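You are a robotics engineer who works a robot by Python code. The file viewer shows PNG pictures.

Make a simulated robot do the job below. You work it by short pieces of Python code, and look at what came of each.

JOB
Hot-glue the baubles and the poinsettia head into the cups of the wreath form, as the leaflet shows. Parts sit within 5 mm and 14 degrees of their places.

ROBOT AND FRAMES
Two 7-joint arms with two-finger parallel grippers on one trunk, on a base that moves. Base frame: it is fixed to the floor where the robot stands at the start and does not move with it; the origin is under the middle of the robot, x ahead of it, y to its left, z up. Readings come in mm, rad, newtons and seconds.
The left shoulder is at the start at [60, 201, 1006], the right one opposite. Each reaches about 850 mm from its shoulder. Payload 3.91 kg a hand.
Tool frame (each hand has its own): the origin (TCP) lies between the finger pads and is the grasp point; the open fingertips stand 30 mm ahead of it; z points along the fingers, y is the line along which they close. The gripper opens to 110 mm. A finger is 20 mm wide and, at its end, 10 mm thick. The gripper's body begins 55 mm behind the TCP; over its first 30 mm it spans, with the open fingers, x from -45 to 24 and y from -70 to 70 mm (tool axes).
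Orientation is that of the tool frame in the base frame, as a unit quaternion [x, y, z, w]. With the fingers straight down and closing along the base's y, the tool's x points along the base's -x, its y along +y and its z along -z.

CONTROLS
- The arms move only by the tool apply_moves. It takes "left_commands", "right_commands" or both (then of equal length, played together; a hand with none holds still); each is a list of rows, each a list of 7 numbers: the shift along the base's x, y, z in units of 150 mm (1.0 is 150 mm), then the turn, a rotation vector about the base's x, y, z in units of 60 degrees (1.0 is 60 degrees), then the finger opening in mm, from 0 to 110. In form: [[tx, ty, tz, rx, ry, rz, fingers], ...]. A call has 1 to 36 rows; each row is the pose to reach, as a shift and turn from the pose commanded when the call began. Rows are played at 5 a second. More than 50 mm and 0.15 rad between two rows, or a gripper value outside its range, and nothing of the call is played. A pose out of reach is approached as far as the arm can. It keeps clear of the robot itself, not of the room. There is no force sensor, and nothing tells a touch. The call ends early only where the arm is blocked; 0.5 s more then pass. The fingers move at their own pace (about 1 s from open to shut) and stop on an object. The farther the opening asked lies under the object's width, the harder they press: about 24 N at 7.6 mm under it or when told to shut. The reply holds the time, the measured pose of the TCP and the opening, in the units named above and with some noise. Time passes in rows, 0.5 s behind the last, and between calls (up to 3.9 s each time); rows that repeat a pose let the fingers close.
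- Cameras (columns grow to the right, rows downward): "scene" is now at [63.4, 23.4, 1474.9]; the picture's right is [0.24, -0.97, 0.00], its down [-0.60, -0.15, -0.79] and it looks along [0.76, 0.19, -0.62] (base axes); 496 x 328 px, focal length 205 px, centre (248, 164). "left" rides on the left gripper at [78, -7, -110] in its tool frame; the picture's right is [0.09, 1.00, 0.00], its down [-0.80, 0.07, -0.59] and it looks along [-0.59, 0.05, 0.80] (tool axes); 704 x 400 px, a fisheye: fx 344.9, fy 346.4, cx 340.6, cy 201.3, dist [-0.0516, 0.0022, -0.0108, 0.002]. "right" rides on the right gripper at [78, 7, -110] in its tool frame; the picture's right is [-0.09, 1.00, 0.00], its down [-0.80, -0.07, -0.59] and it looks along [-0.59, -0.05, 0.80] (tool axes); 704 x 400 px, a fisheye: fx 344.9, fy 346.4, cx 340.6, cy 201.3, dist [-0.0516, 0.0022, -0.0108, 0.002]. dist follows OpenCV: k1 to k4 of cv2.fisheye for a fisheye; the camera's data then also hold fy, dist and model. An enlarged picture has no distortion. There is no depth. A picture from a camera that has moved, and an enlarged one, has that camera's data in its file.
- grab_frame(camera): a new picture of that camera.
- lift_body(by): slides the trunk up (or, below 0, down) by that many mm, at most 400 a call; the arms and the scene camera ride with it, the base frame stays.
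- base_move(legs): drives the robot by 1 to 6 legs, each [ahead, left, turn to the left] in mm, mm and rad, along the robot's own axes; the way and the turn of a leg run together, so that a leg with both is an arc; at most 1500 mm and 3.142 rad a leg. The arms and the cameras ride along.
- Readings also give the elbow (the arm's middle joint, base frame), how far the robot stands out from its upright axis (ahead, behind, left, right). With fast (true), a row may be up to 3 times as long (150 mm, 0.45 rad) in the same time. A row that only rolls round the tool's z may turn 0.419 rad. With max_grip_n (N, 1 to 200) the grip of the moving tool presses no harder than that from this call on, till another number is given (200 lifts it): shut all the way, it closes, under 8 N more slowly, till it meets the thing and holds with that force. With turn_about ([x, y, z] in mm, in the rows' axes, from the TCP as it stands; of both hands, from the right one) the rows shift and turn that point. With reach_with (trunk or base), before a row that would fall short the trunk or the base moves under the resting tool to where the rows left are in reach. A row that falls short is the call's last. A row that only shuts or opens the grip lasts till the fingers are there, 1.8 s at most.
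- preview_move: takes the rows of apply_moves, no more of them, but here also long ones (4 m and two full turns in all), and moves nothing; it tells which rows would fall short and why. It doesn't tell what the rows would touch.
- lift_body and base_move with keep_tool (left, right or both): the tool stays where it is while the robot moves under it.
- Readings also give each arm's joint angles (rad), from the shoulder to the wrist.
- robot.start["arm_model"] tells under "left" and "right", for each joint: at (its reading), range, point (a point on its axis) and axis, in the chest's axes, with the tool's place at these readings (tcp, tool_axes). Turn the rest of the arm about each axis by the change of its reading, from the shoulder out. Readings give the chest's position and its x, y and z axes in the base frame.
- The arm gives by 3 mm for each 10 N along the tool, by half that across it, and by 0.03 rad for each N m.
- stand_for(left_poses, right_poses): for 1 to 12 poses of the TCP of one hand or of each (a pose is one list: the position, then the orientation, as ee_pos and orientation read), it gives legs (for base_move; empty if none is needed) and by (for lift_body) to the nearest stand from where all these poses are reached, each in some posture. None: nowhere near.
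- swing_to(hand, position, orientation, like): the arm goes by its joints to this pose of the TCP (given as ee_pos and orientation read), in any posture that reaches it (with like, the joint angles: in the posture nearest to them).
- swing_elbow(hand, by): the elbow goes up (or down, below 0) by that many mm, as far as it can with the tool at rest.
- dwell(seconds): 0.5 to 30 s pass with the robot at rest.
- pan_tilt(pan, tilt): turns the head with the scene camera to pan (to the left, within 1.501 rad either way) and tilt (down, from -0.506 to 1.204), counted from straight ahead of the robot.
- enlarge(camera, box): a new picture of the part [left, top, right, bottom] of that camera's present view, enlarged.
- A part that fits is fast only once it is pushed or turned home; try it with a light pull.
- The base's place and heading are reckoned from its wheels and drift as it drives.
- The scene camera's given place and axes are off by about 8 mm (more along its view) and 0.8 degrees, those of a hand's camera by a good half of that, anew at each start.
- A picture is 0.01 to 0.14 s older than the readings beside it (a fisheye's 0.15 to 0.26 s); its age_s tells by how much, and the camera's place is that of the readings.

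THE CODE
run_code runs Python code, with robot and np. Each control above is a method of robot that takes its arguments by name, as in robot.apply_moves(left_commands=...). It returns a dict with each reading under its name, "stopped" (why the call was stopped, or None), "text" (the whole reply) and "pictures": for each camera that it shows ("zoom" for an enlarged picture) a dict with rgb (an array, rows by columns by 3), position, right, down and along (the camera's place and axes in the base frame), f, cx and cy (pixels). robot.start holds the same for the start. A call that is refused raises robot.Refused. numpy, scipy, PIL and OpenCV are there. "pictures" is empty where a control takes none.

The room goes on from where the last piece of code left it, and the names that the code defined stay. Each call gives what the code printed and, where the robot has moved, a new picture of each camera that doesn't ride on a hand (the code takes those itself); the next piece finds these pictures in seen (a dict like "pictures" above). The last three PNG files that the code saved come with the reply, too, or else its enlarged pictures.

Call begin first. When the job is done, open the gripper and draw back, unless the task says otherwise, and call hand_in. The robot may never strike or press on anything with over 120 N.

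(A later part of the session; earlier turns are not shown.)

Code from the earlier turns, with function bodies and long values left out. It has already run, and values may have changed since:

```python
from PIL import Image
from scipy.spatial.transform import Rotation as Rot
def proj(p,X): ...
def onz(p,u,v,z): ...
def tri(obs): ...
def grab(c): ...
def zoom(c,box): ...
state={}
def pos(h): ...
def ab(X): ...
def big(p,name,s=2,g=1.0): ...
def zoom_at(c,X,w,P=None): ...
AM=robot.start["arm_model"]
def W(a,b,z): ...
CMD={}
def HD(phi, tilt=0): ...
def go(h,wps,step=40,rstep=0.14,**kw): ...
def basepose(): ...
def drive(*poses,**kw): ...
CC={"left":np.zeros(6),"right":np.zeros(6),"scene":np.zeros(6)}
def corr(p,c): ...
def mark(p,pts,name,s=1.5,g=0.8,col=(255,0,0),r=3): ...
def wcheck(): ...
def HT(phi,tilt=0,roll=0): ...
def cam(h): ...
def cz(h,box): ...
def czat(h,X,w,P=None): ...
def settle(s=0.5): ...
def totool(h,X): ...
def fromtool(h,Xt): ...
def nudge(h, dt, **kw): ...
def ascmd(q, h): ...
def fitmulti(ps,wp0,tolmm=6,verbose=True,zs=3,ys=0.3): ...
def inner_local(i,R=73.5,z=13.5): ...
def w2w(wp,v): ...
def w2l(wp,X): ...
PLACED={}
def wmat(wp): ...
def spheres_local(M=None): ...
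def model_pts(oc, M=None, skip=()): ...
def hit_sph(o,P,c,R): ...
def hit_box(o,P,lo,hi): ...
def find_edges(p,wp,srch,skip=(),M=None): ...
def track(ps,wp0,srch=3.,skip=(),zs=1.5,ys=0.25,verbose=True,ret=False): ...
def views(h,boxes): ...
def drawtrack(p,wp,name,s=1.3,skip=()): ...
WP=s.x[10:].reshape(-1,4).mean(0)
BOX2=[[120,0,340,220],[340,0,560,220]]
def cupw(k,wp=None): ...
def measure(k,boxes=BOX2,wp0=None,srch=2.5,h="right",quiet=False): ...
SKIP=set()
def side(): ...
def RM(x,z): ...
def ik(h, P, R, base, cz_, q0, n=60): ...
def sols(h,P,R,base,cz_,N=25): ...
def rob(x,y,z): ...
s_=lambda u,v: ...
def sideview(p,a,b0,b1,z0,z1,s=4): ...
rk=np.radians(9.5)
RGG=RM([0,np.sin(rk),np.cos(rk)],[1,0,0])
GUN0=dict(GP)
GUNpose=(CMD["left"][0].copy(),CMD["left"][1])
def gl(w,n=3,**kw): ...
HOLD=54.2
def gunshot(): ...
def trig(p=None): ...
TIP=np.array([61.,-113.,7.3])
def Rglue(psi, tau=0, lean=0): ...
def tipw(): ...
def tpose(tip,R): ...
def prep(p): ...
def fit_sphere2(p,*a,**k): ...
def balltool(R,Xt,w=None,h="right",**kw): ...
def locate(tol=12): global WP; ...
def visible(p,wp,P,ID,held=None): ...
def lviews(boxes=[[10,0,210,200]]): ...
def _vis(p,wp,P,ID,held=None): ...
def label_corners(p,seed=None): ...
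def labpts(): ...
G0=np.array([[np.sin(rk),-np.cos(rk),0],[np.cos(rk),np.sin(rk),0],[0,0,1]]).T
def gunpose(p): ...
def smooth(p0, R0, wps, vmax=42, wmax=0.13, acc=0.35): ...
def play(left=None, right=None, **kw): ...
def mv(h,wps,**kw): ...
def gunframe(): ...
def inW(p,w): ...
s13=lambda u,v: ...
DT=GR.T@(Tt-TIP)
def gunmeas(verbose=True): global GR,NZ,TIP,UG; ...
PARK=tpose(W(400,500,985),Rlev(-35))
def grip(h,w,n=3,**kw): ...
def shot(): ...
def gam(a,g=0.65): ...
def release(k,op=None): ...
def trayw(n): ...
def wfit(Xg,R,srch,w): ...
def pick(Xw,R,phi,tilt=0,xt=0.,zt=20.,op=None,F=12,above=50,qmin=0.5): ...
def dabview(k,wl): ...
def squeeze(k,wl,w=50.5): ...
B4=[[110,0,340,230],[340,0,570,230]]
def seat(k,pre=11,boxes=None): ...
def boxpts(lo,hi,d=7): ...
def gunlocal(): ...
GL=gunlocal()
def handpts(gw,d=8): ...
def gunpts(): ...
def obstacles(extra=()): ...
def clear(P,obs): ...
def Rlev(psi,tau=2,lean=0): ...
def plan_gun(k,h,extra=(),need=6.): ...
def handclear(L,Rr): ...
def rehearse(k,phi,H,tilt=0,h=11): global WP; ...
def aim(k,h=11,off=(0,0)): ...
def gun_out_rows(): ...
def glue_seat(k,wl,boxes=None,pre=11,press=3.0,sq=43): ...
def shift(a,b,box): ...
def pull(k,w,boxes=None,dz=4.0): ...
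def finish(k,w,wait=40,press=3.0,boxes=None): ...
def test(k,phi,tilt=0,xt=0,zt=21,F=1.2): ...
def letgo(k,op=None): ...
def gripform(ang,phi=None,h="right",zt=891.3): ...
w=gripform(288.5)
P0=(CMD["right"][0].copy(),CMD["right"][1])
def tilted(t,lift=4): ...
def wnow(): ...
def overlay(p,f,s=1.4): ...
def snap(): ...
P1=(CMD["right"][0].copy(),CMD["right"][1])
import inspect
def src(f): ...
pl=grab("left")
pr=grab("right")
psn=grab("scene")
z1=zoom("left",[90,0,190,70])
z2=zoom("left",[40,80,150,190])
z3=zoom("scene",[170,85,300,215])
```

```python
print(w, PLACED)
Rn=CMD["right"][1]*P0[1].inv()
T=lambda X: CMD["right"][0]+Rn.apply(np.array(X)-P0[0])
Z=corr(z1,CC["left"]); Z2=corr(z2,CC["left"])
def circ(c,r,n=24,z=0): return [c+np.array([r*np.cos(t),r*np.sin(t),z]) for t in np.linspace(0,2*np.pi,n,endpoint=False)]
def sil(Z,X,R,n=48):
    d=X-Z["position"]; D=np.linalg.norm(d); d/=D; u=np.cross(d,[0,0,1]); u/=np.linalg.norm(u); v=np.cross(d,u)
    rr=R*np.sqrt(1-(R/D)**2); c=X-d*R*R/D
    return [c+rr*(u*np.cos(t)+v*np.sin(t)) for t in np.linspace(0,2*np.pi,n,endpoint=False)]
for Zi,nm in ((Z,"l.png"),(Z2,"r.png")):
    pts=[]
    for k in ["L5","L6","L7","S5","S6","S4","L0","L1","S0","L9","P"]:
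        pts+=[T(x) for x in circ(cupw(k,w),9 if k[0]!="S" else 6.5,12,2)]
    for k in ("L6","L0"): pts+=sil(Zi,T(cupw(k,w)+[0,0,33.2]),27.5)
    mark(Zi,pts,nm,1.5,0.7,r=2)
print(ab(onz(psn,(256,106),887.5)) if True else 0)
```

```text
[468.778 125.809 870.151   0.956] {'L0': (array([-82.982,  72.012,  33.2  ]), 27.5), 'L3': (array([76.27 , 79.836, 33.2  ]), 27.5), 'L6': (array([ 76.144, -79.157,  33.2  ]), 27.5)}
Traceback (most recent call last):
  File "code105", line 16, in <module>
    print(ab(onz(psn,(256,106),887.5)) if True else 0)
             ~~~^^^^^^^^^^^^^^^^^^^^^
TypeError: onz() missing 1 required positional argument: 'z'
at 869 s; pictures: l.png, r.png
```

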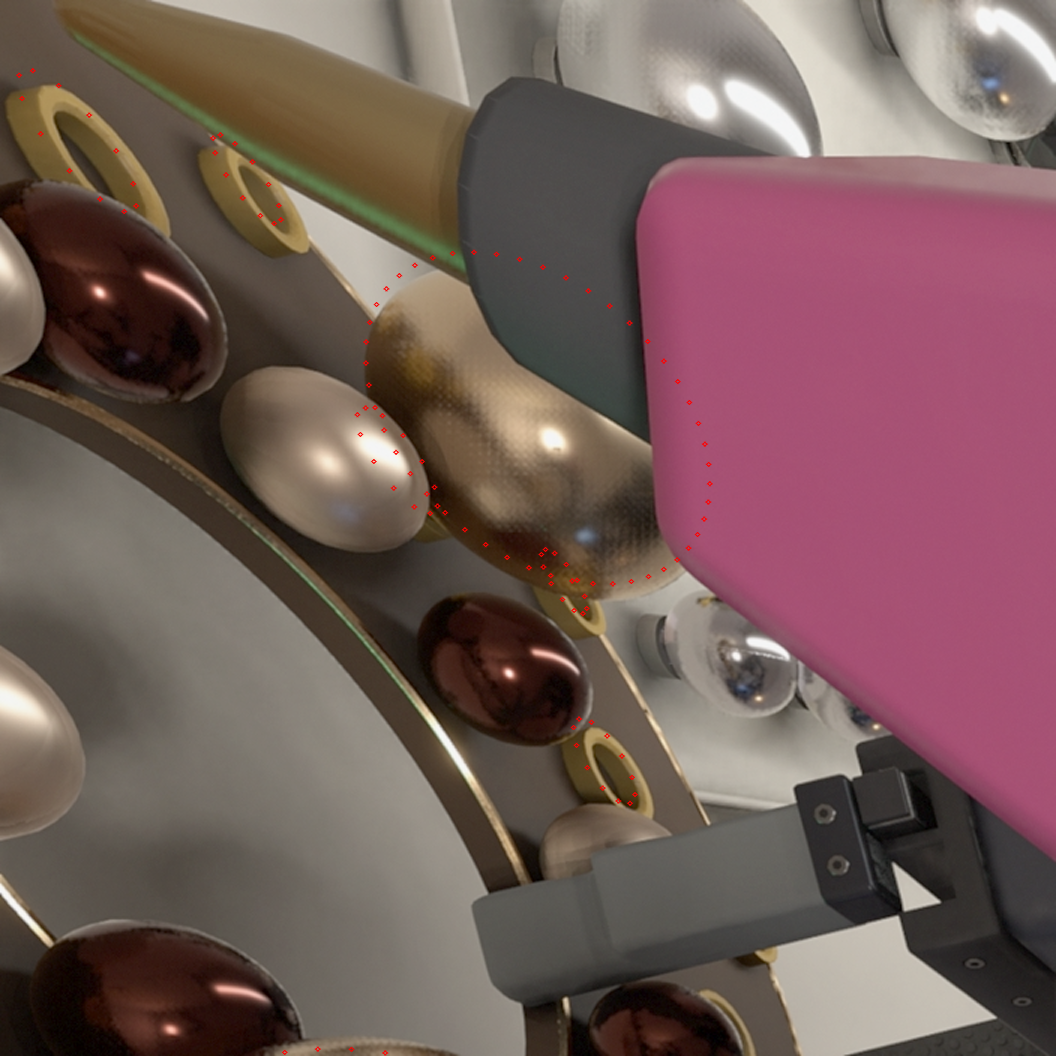

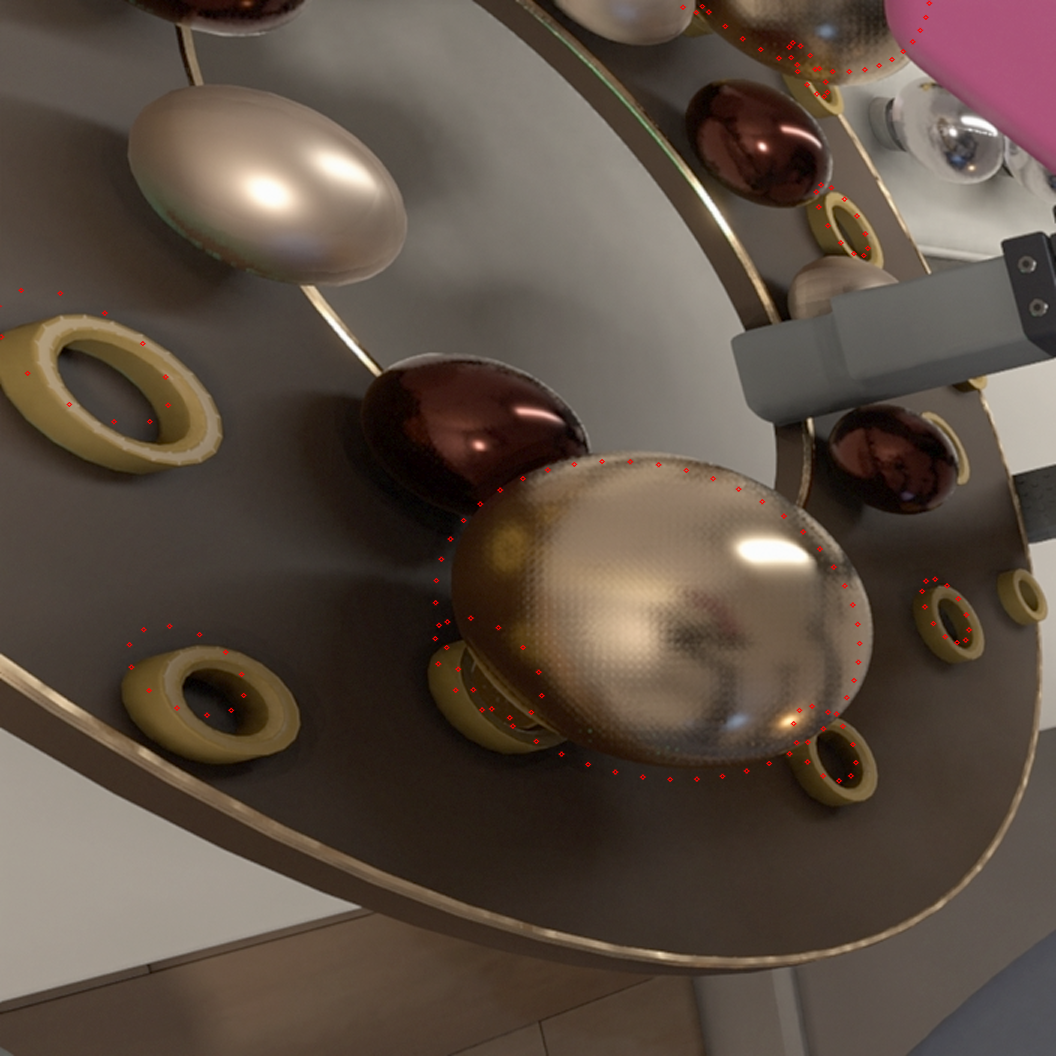

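```python
mv("right",[P1],wmax=0.02,acc=0.25); settle(1.0)
Rn=CMD["right"][1]*P0[1].inv()
T=lambda X: CMD["right"][0]+Rn.apply(np.array(X)-P0[0])
Z2=corr(zoom("left",[20,0,190,200]),CC["left"])
pts=[]
for k in ["L5","L6","L7","S5","S6","S4","L0","L1","S0","L9","P","L3","L2"]:
    pts+=[T(x) for x in circ(cupw(k,w),9 if k[0]!="S" else 6.5,12,2)]
for k in ("L6","L0"): pts+=sil(Z2,T(cupw(k,w)+[0,0,33.2]),27.5)
mark(Z2,pts,"l.png",1.5,0.7,r=2)
print(state["right_grip_width"])
```

```text
91.0
at 875 s; pictures: scene, l.png
```

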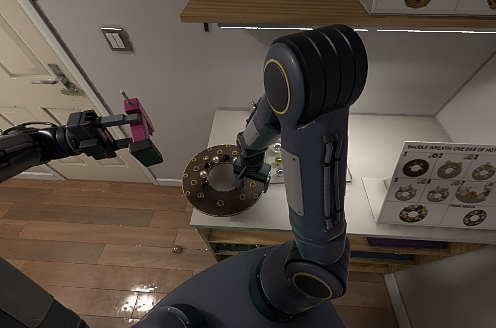

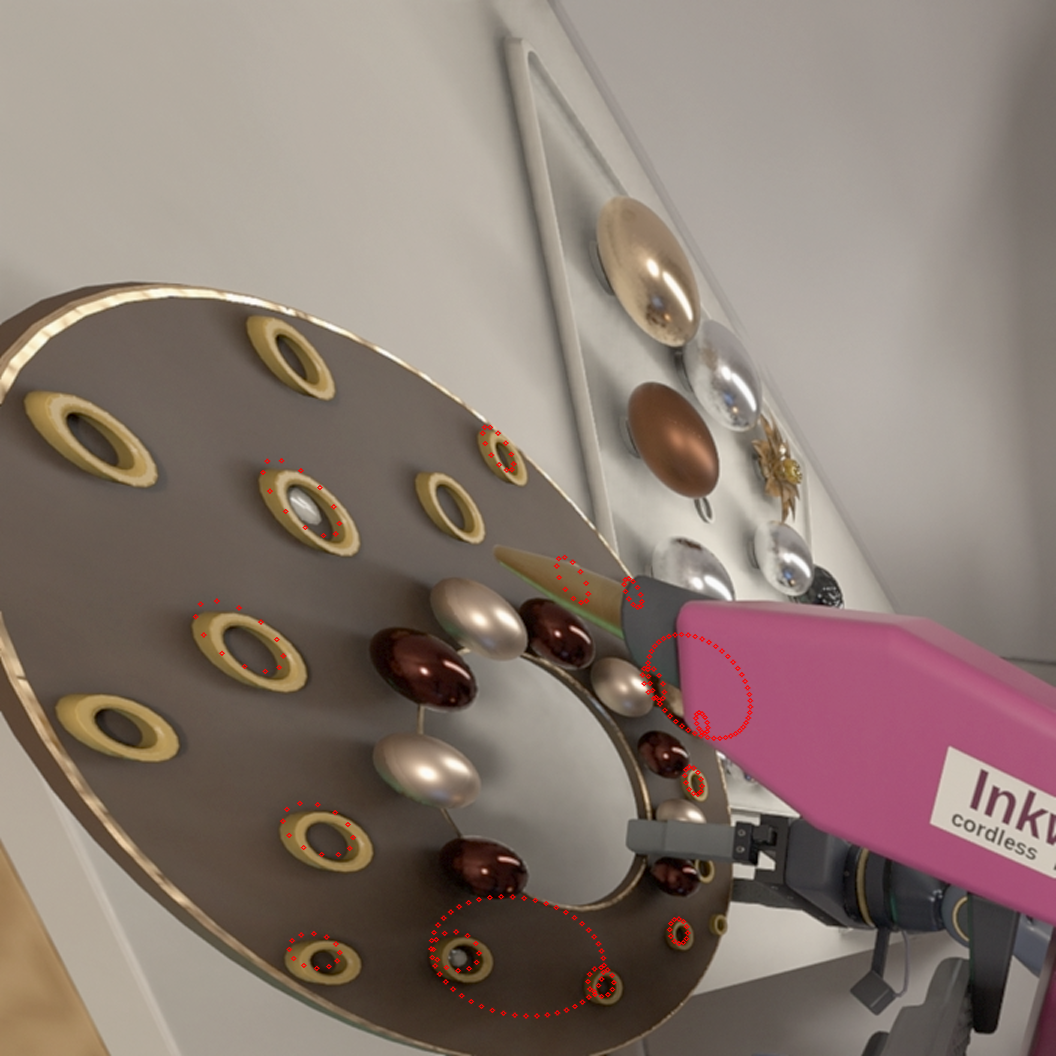

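```python
mv("right",[(P0[0]+[0,0,8],P0[1])],vmax=10); mv("right",[P0],vmax=2.5); settle(0.5)
print(ab(pos("right")-CMD["right"][0]))
grip("right",95,3); grip("right",104,2); c=CMD["right"][0]
mv("right",[(c+[0,0,40],None)],vmax=10); mv("right",[(np.r_[c[:2],1010],None)]); settle()
for k in ("L0","L3"): PLACED.pop(k,None)
psn=grab("scene"); big(psn,"s.png",2.5,0.8)
z=zoom("scene",[146,225,206,275]); big(z,"l.png",1.5,0.8)
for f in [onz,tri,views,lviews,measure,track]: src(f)
```

```text
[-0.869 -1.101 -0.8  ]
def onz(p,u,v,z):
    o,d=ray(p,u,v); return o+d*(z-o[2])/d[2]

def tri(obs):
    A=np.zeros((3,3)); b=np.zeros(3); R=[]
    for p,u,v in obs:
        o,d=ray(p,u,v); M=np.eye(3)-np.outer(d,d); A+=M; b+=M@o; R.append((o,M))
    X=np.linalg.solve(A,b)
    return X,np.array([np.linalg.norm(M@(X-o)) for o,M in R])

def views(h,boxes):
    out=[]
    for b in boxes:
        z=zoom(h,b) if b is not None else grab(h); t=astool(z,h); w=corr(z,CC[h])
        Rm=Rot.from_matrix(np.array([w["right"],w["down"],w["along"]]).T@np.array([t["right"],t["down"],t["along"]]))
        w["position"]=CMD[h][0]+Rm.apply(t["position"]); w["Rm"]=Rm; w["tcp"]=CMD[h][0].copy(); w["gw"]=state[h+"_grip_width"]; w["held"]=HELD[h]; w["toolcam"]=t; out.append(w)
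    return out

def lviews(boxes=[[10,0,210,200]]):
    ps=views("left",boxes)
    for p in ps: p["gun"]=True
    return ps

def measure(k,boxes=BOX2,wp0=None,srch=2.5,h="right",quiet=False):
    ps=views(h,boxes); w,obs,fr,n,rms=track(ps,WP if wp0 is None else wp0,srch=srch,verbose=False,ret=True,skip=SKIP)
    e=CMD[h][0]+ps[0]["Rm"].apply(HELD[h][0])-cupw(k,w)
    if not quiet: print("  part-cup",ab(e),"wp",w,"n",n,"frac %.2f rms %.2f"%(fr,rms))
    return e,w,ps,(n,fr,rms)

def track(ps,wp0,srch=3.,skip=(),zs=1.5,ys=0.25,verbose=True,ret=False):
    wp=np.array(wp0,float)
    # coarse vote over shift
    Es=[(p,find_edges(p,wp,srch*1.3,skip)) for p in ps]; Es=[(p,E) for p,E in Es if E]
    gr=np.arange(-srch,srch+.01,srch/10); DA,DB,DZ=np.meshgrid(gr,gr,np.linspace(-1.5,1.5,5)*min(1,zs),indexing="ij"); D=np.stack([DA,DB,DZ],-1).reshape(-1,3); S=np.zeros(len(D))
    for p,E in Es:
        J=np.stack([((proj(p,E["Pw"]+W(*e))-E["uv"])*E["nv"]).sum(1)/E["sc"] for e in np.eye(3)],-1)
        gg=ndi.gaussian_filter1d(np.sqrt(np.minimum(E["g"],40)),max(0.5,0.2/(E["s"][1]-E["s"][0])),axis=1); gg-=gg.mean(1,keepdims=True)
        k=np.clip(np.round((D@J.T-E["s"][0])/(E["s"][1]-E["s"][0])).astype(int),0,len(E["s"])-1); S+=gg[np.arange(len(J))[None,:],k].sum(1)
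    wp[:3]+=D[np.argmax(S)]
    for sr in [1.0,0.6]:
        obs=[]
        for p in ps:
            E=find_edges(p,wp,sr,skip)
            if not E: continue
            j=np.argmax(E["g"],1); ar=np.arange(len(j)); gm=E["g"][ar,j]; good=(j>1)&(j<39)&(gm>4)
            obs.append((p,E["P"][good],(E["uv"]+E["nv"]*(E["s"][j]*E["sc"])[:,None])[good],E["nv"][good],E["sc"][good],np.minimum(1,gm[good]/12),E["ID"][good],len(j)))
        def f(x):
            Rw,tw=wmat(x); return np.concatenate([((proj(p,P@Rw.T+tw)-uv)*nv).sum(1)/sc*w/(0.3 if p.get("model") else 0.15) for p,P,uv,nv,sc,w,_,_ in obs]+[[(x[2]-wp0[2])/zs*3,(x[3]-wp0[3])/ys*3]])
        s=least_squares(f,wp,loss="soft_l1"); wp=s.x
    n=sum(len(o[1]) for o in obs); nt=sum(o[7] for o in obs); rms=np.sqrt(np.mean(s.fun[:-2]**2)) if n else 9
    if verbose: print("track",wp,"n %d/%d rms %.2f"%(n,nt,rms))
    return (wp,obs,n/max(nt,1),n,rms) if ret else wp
at 885 s; pictures: scene, s.png, l.png
```

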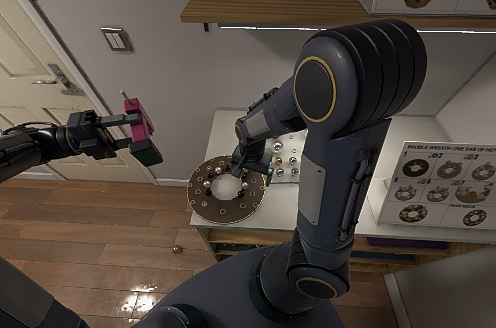

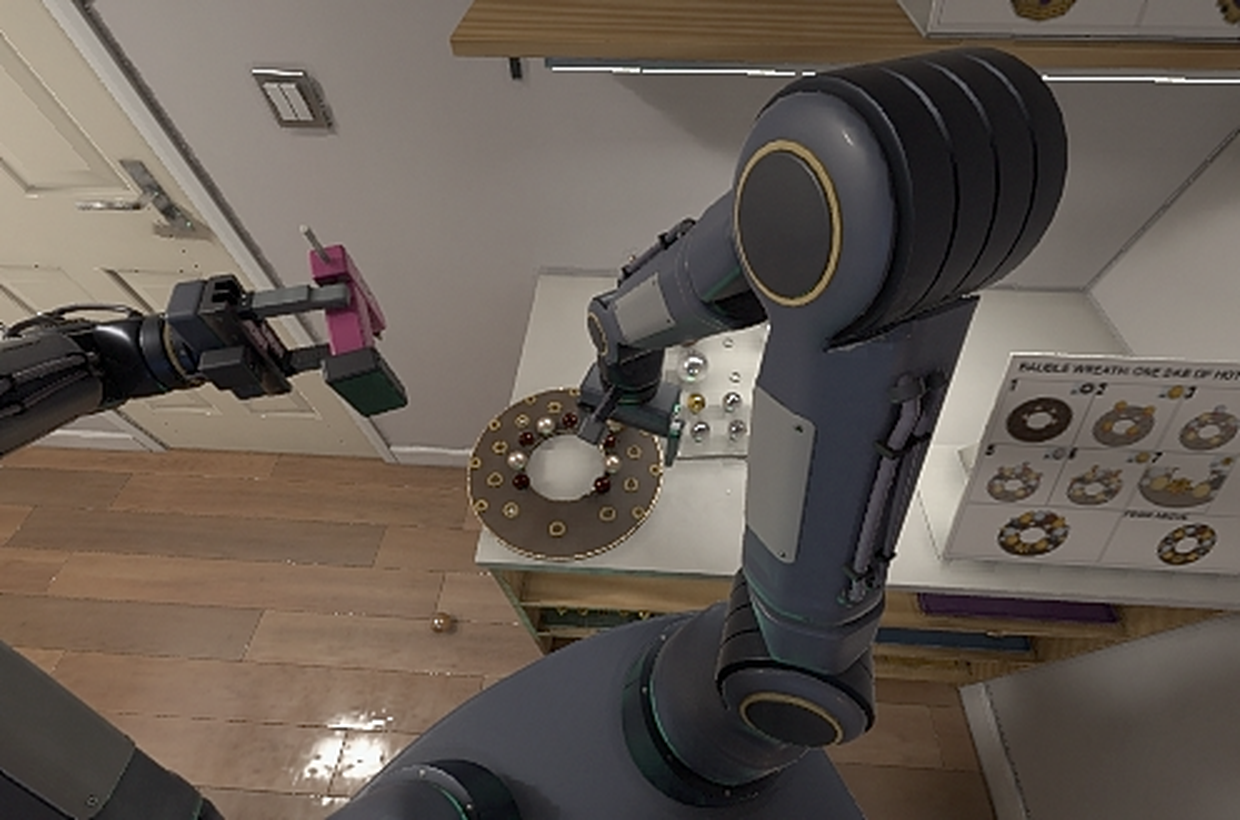

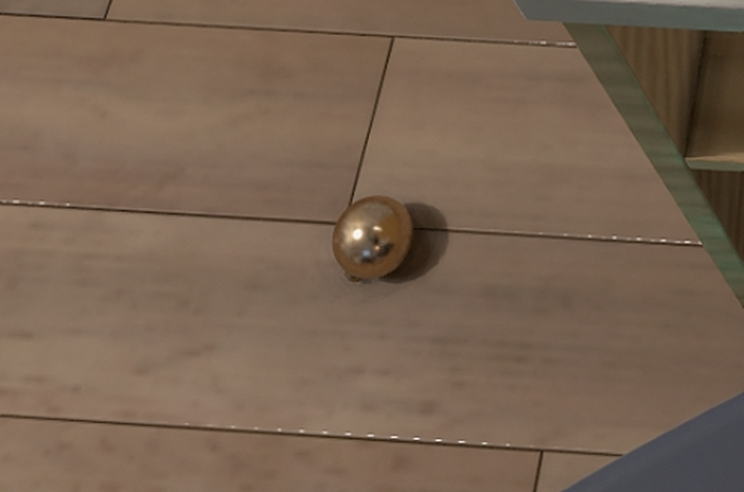

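```python
print("floor",ab(onz(z,372/1.5,237/1.5,27.5)), "table",ab(onz(z3,541/1.8,107/1.8,887.5)))
print(SKIP,BOX2,B4)
ps=locate()
print(WP)
P=cam("right"); big(P,"r.png",2,0.8)
a=czat("right",cupw("L0"),70,P); b=czat("right",cupw("L3"),70,P)
Image.fromarray(np.hstack([gam(a["rgb"]),gam(b["rgb"])])).save("l.png")
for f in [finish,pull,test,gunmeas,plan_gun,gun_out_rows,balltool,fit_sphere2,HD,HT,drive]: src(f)
```

```text
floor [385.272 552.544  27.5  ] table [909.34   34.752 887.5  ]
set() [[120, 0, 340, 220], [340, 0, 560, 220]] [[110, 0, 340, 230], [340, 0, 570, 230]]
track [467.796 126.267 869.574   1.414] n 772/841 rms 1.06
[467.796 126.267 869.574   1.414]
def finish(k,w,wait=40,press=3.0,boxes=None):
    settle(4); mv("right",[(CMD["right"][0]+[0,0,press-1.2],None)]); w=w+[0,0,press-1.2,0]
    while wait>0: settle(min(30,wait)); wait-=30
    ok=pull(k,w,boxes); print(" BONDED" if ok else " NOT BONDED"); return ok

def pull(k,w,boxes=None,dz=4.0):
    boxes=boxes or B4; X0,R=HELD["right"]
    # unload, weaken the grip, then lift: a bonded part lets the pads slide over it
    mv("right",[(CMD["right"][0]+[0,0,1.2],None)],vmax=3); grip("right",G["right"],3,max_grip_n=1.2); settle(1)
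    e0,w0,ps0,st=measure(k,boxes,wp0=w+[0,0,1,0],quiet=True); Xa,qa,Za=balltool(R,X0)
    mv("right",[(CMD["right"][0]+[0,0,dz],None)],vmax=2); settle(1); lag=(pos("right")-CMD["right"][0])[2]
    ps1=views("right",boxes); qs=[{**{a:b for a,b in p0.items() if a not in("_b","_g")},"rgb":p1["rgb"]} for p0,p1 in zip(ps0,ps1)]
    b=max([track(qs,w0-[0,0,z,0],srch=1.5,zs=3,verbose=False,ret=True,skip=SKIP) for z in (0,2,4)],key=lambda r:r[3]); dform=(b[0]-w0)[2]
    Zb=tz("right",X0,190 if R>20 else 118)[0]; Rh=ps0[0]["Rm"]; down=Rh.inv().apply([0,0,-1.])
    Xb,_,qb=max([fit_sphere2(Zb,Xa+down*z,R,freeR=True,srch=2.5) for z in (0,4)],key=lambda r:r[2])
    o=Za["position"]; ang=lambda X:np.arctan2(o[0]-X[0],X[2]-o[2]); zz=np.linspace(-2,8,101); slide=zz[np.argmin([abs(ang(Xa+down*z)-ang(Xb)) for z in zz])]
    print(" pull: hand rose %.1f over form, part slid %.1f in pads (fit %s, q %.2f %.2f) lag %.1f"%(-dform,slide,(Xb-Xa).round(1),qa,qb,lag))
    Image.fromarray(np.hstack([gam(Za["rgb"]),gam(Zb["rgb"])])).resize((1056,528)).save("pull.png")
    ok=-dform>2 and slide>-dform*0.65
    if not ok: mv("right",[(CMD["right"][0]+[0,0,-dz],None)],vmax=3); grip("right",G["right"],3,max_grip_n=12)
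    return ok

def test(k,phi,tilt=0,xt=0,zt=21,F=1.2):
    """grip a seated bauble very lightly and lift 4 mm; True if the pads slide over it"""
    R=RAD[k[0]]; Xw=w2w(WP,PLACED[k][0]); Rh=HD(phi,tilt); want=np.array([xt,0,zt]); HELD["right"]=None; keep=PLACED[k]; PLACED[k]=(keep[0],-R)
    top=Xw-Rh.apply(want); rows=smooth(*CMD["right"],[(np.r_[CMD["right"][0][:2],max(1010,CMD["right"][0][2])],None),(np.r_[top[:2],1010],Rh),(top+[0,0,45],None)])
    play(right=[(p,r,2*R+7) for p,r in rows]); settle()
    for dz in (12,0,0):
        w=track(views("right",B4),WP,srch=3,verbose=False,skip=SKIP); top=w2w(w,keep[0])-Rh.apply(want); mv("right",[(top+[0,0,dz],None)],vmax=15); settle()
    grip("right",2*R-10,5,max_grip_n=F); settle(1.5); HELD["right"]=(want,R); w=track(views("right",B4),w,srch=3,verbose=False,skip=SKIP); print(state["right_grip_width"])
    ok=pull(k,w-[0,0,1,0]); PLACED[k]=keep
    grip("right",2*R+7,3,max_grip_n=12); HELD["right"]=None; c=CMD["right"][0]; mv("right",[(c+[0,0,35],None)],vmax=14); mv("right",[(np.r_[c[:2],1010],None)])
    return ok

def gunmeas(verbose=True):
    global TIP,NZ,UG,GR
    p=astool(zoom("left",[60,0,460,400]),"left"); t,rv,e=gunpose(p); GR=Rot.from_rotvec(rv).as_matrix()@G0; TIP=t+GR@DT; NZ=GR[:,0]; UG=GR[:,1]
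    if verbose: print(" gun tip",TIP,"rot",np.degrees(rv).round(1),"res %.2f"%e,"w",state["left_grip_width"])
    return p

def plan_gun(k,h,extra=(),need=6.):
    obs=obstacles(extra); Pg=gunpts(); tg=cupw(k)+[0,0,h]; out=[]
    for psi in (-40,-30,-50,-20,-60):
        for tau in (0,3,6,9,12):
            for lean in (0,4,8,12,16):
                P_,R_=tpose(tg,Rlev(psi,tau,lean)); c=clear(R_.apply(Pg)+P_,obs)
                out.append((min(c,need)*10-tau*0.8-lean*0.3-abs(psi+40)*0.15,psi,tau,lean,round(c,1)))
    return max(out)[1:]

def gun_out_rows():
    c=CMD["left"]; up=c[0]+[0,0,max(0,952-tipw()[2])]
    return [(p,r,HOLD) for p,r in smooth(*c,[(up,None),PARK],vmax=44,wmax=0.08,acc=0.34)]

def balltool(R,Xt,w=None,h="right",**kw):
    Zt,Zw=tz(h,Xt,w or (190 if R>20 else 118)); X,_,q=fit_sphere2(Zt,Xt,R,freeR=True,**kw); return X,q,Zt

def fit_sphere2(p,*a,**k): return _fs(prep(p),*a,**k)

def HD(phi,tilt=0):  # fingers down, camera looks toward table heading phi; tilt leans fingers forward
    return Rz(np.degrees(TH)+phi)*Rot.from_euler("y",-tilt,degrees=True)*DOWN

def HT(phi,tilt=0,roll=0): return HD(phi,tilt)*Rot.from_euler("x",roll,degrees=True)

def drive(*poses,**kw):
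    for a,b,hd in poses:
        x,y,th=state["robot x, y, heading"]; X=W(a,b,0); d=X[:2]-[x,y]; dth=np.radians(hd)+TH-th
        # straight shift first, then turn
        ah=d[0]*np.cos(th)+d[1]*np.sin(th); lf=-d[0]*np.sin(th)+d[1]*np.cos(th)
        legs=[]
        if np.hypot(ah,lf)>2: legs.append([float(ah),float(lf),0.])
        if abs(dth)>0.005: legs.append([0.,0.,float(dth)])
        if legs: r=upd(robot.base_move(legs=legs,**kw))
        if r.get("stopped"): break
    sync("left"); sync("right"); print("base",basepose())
at 886 s; pictures: scene, r.png, l.png
```

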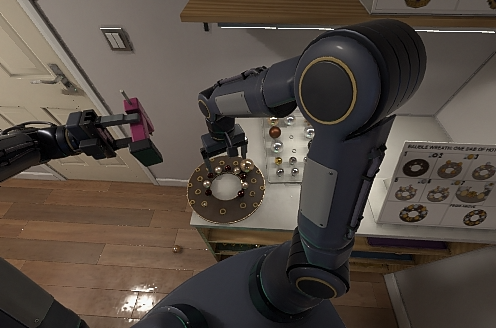

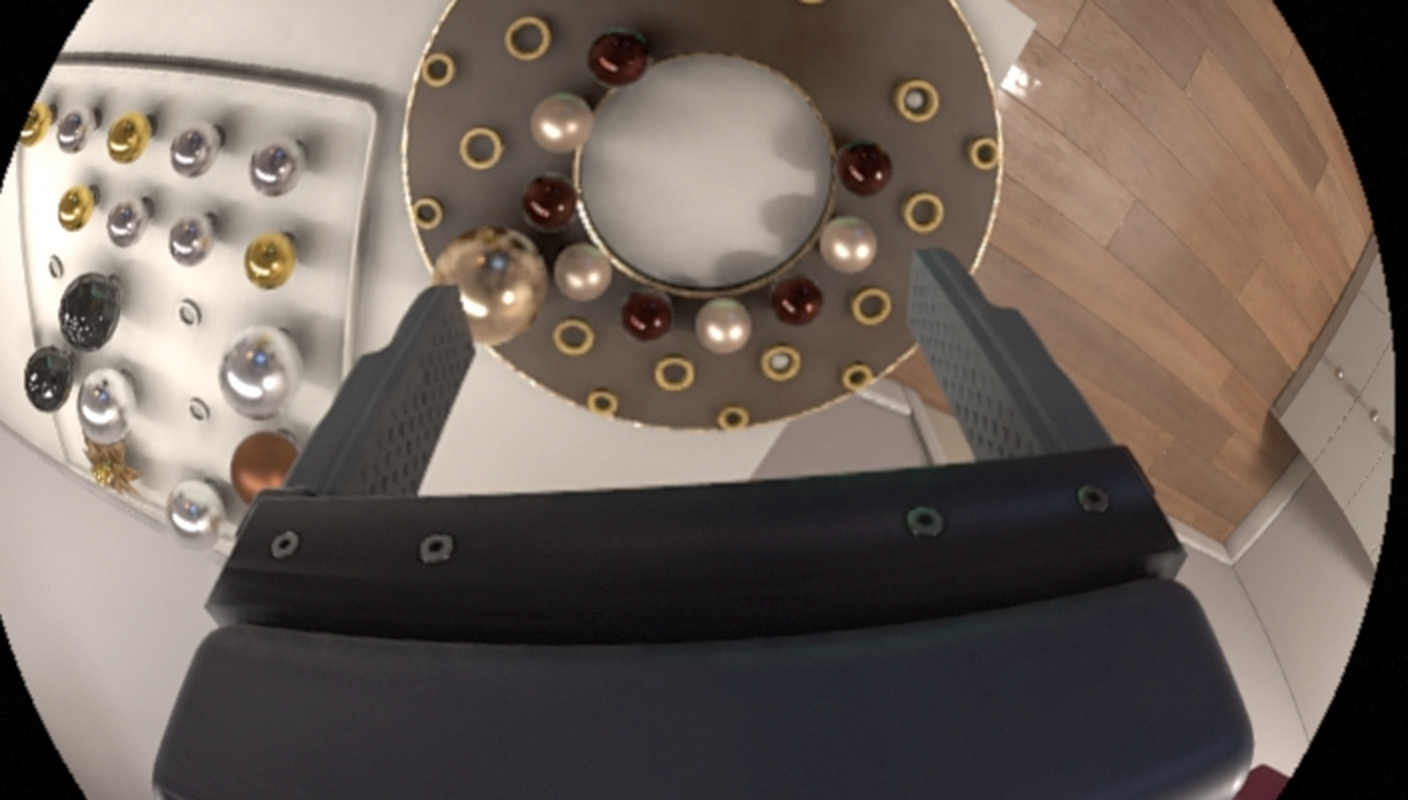

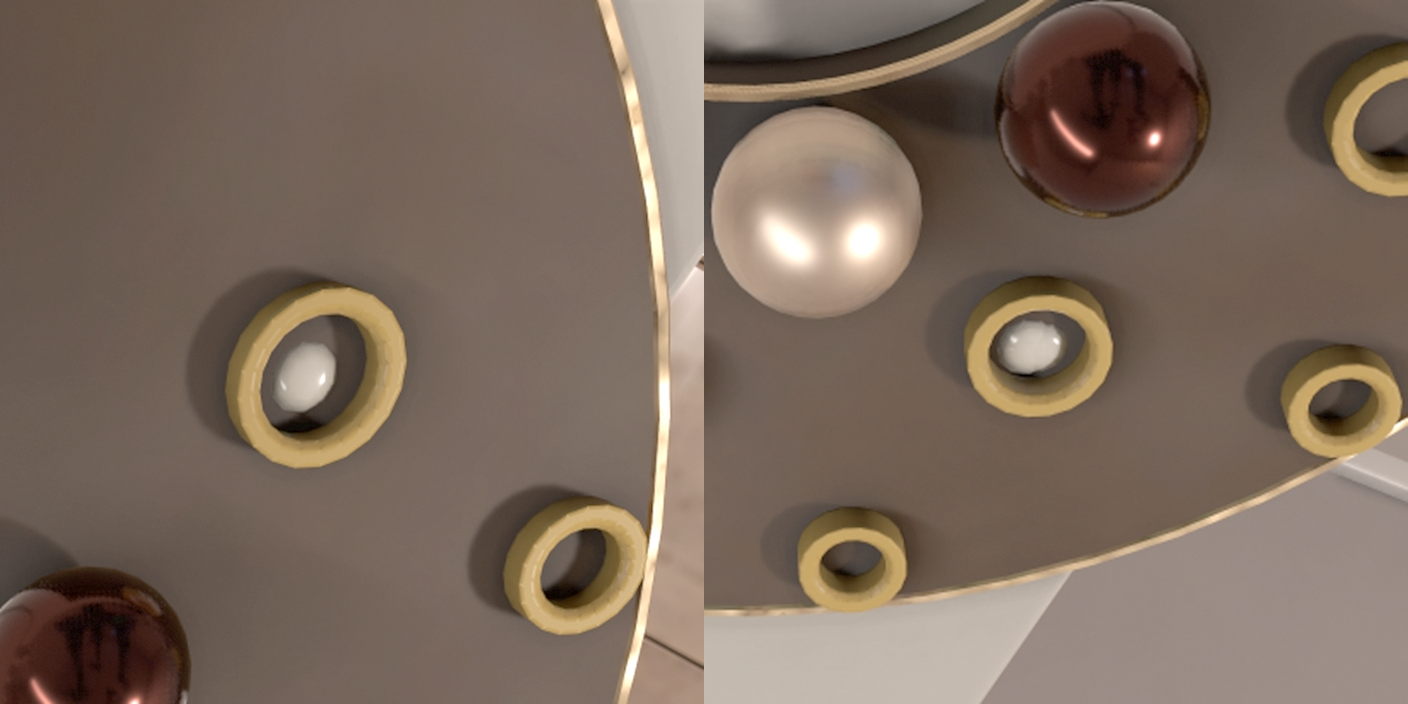

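```python
mv("left",[PARK],wmax=0.06,acc=0.25); settle(); gunmeas()
WP[2]=870.3
for t in (10,12,14,16):
    Rh=HD(5.4,t); X=trayw("gD"); tcp=X-Rh.apply([0,0,22])
    print(t,[len(sols("right",tcp+[0,0,dz],Rh)) for dz in (0,50,110)])
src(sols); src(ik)
```

```text
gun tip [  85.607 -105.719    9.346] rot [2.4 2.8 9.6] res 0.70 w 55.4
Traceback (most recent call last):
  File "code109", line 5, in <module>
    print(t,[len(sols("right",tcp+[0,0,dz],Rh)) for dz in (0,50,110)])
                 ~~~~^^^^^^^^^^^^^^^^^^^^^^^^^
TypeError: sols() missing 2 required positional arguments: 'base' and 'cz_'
at 891 s; pictures: scene, 1109_zoom.png
```

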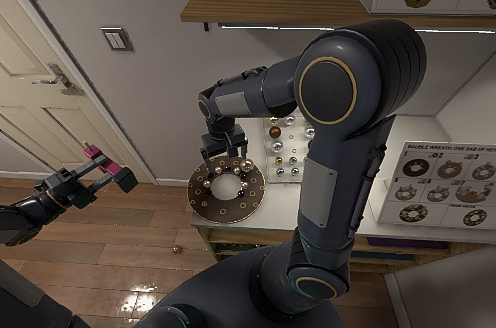

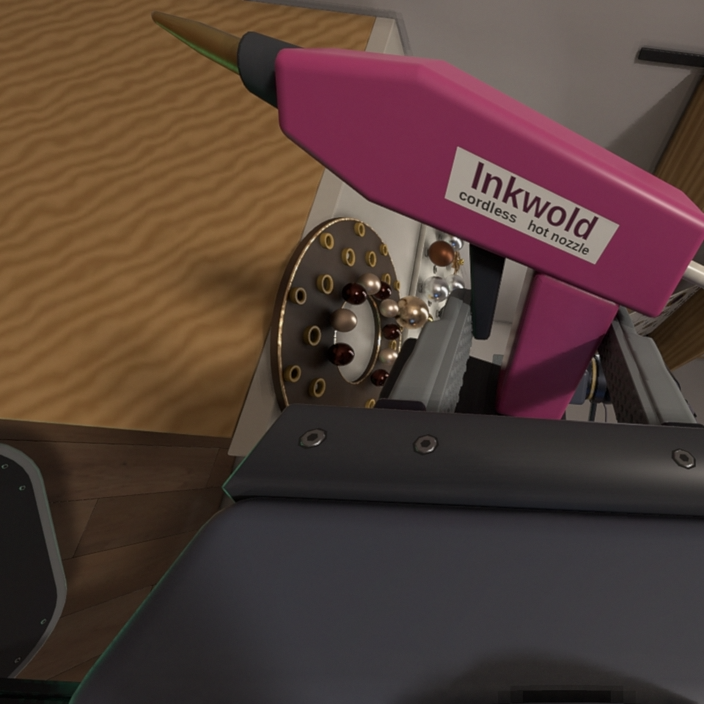

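```python
psn=grab("scene"); z=zoom_at("scene",CMD["left"][0],84,psn); big(z,"s.png",2,0.7)
z2=zoom("left",[250,150,460,290]); big(z2,"l.png",1.6,0.6)
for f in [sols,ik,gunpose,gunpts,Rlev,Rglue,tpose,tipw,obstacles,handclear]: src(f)
print(G0,DT,PARK,GUN0,GUNpose,RGG.as_matrix(),HOLD)
print({k:v for k,v in state.items() if k not in("text","pictures")})
```

```text
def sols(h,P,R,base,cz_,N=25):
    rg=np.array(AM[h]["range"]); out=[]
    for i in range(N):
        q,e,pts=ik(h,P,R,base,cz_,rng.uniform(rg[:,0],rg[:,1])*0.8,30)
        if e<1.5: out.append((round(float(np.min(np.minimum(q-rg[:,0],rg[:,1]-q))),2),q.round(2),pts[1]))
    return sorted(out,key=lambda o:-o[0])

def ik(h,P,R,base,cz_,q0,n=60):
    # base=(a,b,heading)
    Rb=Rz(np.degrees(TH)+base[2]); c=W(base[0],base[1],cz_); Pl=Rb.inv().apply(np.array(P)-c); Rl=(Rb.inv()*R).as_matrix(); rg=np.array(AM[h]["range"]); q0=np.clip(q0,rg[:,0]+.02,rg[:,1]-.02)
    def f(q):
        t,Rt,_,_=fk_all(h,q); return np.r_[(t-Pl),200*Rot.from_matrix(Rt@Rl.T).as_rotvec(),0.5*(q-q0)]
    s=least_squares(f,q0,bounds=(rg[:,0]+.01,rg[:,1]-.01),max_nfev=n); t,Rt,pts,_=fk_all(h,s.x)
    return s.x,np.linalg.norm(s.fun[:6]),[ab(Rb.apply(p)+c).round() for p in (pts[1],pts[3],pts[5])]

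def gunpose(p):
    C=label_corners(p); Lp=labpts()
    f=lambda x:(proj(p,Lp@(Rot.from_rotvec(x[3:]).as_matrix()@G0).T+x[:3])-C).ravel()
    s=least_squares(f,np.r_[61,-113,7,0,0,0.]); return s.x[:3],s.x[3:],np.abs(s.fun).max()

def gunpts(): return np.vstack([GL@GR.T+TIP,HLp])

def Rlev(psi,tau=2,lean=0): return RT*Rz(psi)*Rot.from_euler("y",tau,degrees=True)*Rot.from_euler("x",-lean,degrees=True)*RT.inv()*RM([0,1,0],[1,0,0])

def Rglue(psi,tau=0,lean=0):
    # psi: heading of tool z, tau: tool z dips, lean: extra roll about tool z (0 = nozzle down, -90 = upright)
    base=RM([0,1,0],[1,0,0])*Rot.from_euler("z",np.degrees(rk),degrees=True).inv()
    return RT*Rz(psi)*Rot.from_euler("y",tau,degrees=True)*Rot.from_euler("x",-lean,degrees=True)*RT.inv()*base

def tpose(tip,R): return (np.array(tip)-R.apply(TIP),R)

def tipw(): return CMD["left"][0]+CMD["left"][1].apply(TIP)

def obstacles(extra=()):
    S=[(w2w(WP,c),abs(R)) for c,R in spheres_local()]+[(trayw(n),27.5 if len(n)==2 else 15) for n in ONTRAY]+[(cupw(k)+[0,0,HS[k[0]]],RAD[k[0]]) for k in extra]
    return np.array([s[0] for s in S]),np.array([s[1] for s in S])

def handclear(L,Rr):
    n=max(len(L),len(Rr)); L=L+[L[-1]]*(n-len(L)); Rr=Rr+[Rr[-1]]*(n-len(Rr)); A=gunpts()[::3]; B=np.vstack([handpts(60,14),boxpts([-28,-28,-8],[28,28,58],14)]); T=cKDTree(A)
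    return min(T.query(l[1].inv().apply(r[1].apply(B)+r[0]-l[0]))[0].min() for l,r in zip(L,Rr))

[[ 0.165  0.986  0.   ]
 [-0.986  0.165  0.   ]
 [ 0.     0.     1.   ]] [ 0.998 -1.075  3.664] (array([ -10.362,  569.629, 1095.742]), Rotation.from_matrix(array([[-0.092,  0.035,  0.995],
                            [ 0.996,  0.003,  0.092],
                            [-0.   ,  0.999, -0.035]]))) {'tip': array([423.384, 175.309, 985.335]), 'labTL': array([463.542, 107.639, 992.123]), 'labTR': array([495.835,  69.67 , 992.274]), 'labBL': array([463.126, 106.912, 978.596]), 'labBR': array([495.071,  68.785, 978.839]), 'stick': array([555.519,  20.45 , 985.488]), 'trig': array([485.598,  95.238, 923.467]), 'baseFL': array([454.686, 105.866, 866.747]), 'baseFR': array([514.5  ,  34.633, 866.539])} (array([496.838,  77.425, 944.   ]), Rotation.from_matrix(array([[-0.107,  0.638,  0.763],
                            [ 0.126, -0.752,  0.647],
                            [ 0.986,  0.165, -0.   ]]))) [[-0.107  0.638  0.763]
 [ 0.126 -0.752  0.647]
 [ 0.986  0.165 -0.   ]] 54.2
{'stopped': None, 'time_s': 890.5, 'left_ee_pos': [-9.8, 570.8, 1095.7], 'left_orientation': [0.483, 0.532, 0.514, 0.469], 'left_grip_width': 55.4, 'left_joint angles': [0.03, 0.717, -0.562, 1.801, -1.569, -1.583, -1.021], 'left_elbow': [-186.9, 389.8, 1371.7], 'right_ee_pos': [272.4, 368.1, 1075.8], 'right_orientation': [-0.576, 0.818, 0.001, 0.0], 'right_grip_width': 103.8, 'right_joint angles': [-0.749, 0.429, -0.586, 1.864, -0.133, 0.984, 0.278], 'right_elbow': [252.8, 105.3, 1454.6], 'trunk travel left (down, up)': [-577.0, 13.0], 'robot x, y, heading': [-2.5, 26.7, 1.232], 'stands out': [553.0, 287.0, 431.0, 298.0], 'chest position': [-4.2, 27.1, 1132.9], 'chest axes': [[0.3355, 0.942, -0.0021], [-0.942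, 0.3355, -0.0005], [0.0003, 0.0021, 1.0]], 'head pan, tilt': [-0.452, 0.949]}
at 891 s; pictures: s.png, l.png
```

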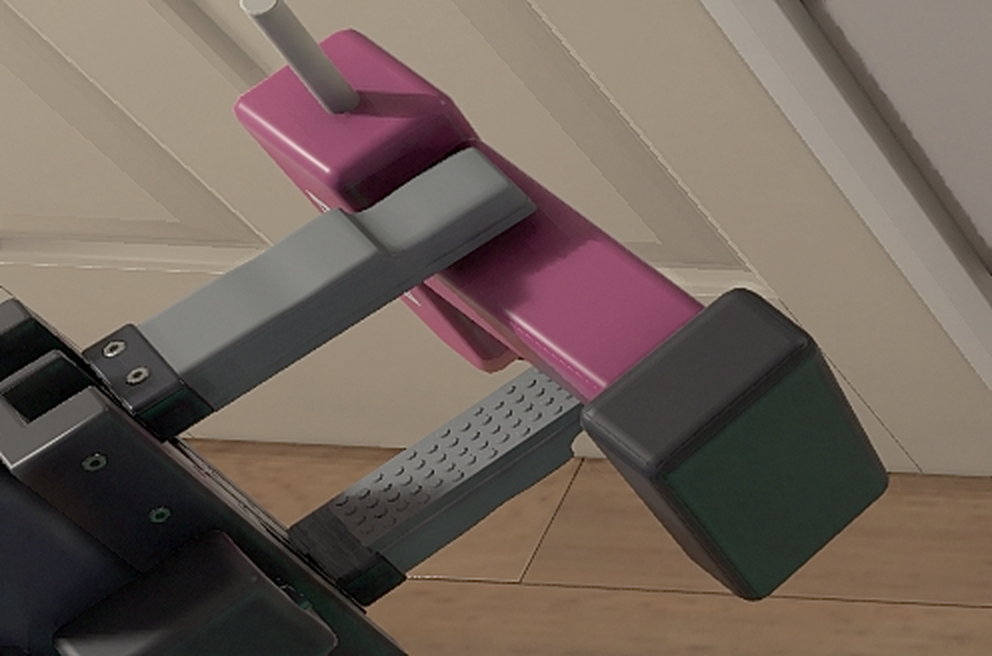

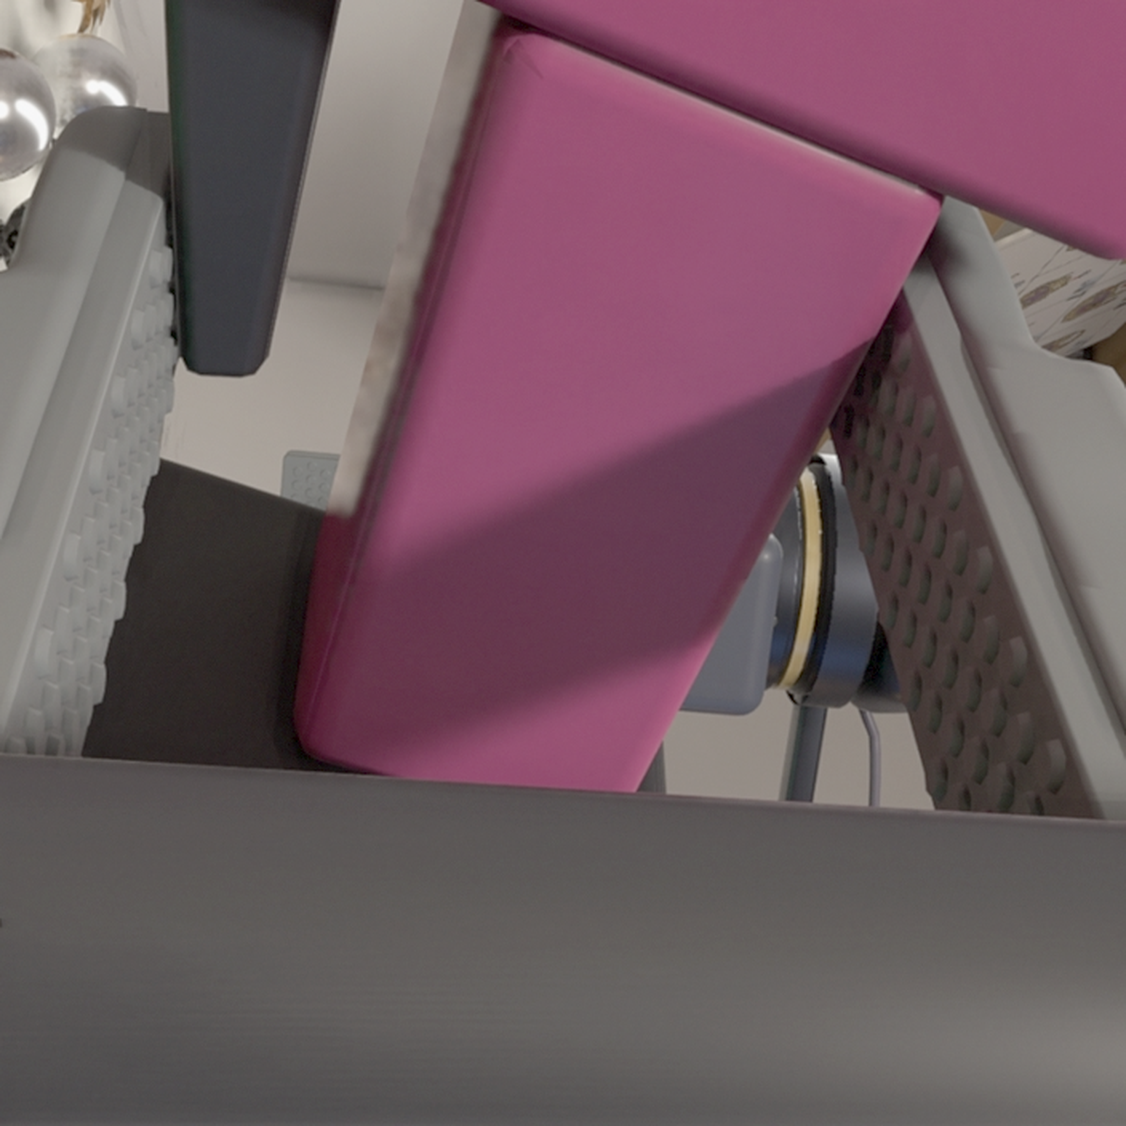

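```python
print(np.array(AM["left"]["range"]).round(2)); print(basepose(), np.degrees(rk))
print({k:ab(v).round(1) for k,v in GUN0.items()})
print("GL range",GL.min(0),GL.max(0))
bp=basepose(); czc=state["chest position"][2]
def pathik(h,rows,q0=None,bp=None,czc=None):
    bp=bp if bp is not None else basepose(); czc=czc or state["chest position"][2]; q=np.array(q0 if q0 is not None else state[h+"_joint angles"]); rg=np.array(AM[h]["range"]); out=[]
    for r in rows:
        q,e,pts=ik(h,r[0],r[1],bp,czc,q); out.append((q,e,pts,np.min(np.minimum(q-rg[:,0],rg[:,1]-q))))
    return out
for (a,b,psi) in [(380,-100,-45),(380,-100,-30),(400,-150,-40),(429,-263,-40),(370,-60,-25),(690,185,-20),(680,190,-10)]:
    Ru=Rglue(psi,0,-90)
    rows=smooth(*CMD["left"],[(W(400,330,1080),Rglue(-40,0,-90)),(W(a,b,1080),Ru),(W(a,b,944),Ru)],vmax=80,wmax=0.25,acc=1)
    o=pathik("left",rows); print((a,b,psi),"maxerr %.1f"%max(x[1] for x in o),"minmargin %.2f"%min(x[3] for x in o),o[-1][0].round(2),o[-1][2])
```

```text
[[-2.25  2.25]
 [-1.47  2.06]
 [-2.57  2.57]
 [ 0.03  2.65]
 [-2.86  2.86]
 [-2.01  2.01]
 [-3.    3.  ]]
[15.363 21.98  30.288] 9.5
{'tip': array([ 436.3, -140.1,  985.3]), 'labTL': array([ 423.1, -217.7,  992.1]), 'labTR': array([ 423.2, -267.6,  992.3]), 'labBL': array([ 422.4, -218. ,  978.6]), 'labBR': array([ 422.1, -267.7,  978.8]), 'stick': array([ 436.9, -343.7,  985.5]), 'trig': array([ 431.9, -241.4,  923.5]), 'baseFL': array([ 415.2, -213.3,  866.7]), 'baseFR': array([ 414.8, -306.4,  866.5])}
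GL range [-205. -126.  -24.] [-4.  19.5 24. ]
(380, -100, -45) maxerr 0.0 minmargin 0.01 [-1.13  1.51 -0.13  1.91 -0.21 -1.54 -2.99] [array([ -35.,  225., 1133.]), array([ 231.,   56., 1256.]), array([235.,  45., 944.])]
(380, -100, -30) maxerr 0.0 minmargin 0.01 [-1.33  1.54 -0.12  1.91  0.25 -1.53 -2.95] [array([ -35.,  225., 1133.]), array([ 188.,    3., 1256.]), array([202.,   3., 944.])]
(400, -150, -40) maxerr 0.0 minmargin 0.01 [-1.26  1.55 -0.1   1.76  0.02 -1.4  -2.98] [array([ -35.,  225., 1133.]), array([ 204.,   18., 1252.]), array([243., -18., 944.])]
(429, -263, -40) maxerr 0.0 minmargin 0.01 [-1.46  1.66 -0.15  1.35  0.23 -1.08 -2.98] [array([ -35.,  225., 1133.]), array([ 160.,  -37., 1220.]), array([ 272., -131.,  944.])]
(370, -60, -25) maxerr 0.0 minmargin 0.01 [-1.31  1.54 -0.13  2.    0.32 -1.62 -2.93] [array([ -35.,  225., 1133.]), array([ 192.,    6., 1255.]), array([184.,  27., 944.])]
(690, 185, -20) maxerr 0.0 minmargin 0.29 [-0.45  1.57 -0.22  1.03 -0.56 -0.92 -2.71] [array([ -35.,  225., 1133.]), array([ 297.,  259., 1184.]), array([497., 255., 944.])]
(680, 190, -10) maxerr 0.0 minmargin 0.11 [-0.53  1.55 -0.24  1.14 -0.24 -0.95 -2.9 ] [array([ -35.,  225., 1133.]), array([ 297.,  237., 1198.]), array([478., 226., 944.])]
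at 891 s; pictures: none, as the robot has not moved
```

```python
def gun_upright(psi,bias=0.6):
    Gt=GR@G0.T; Gt=Rot.from_matrix(Gt)*Rot.from_rotvec(np.radians([1.5,-4.1,0.7])*bias).inv(); Gt=Gt.as_matrix()@G0
    n=W(np.cos(np.radians(psi+90)),np.sin(np.radians(psi+90)),0); u=np.array([0,0,1.])
    return Rot.from_matrix(np.c_[n,u,np.cross(n,u)]@Gt.T)
Ru=gun_upright(-45); print(np.degrees((Ru*Rglue(-45,0,-90).inv()).as_rotvec()), "tcp z at stand",985.3-Ru.apply(TIP)[2])
# right hand out of the way, above the tray's near edge
mv("right",[(W(470,-90,1075),HD(5.4))])
wps=[(W(560,330,1040),Rlev(-45)),(W(690,165,1010),Rlev(-45))]
rows=smooth(*CMD["left"],wps,vmax=30,wmax=0.05,acc=0.2)
rows2=smooth(*rows[-1],[(None,Ru)],wmax=0.06,acc=0.2)
o=pathik("left",rows[::3]+rows2[::3]+[(W(690,165,940),Ru)]); print(max(x[1] for x in o),min(x[3] for x in o),o[-1])
obs=obstacles(); Pg=gunpts(); print("clear",min(clear(r[1].apply(Pg)+r[0],obs) for r in rows+rows2), "lowest",min((r[1].apply(Pg)+r[0])[:,2].min() for r in rows+rows2), handclear(rows+rows2,[tuple(CMD["right"])]))
```

```text
[-8.813  5.67  -2.112] tcp z at stand 939.3908206776256
0.000709145280747025 0.3636015530618939 (array([-0.369,  1.696, -0.367,  0.615, -1.24 , -1.059, -1.899]), np.float64(0.000709145280747025), [array([ -35.,  225., 1133.]), array([ 300.,  272., 1135.]), array([552., 316., 957.])], np.float64(0.3636015530618939))
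clear 33.62730982876758 lowest 907.1273098287676 194.09851006710602
at 893 s; pictures: scene
```

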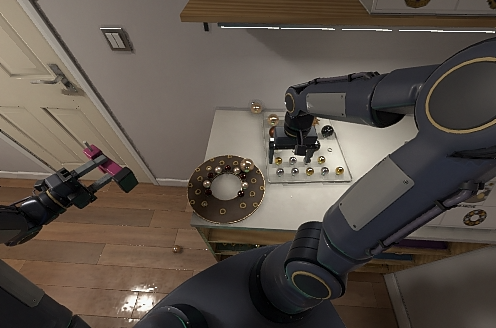

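```python
play(left=rows); settle(); gunmeas()
Ru=gun_upright(-45)
mv("left",[(W(690,165,1000),Ru)],wmax=0.06,acc=0.2); settle(1); p=gunmeas()
print(state["left_joint angles"],ab(pos("left")),ab(state["left_elbow"]))
psn=grab("scene"); z=zoom_at("scene",W(690,165,950),110,psn); big(z,"s.png",1.5,0.7); big(p,"l.png",1,0.7)
```

```text
gun tip [  86.079 -105.434    9.68 ] rot [2.2 2.8 9.8] res 0.73 w 55.4
 gun tip [  85.879 -105.407    9.696] rot [2.2 2.8 9.7] res 0.74 w 55.5
[-0.419, 1.539, -0.365, 0.752, -1.258, -1.056, -1.864] [690.474 165.745 998.5  ] [ 293.208  272.145 1191.5  ]
at 904 s; pictures: scene, s.png, l.png
```

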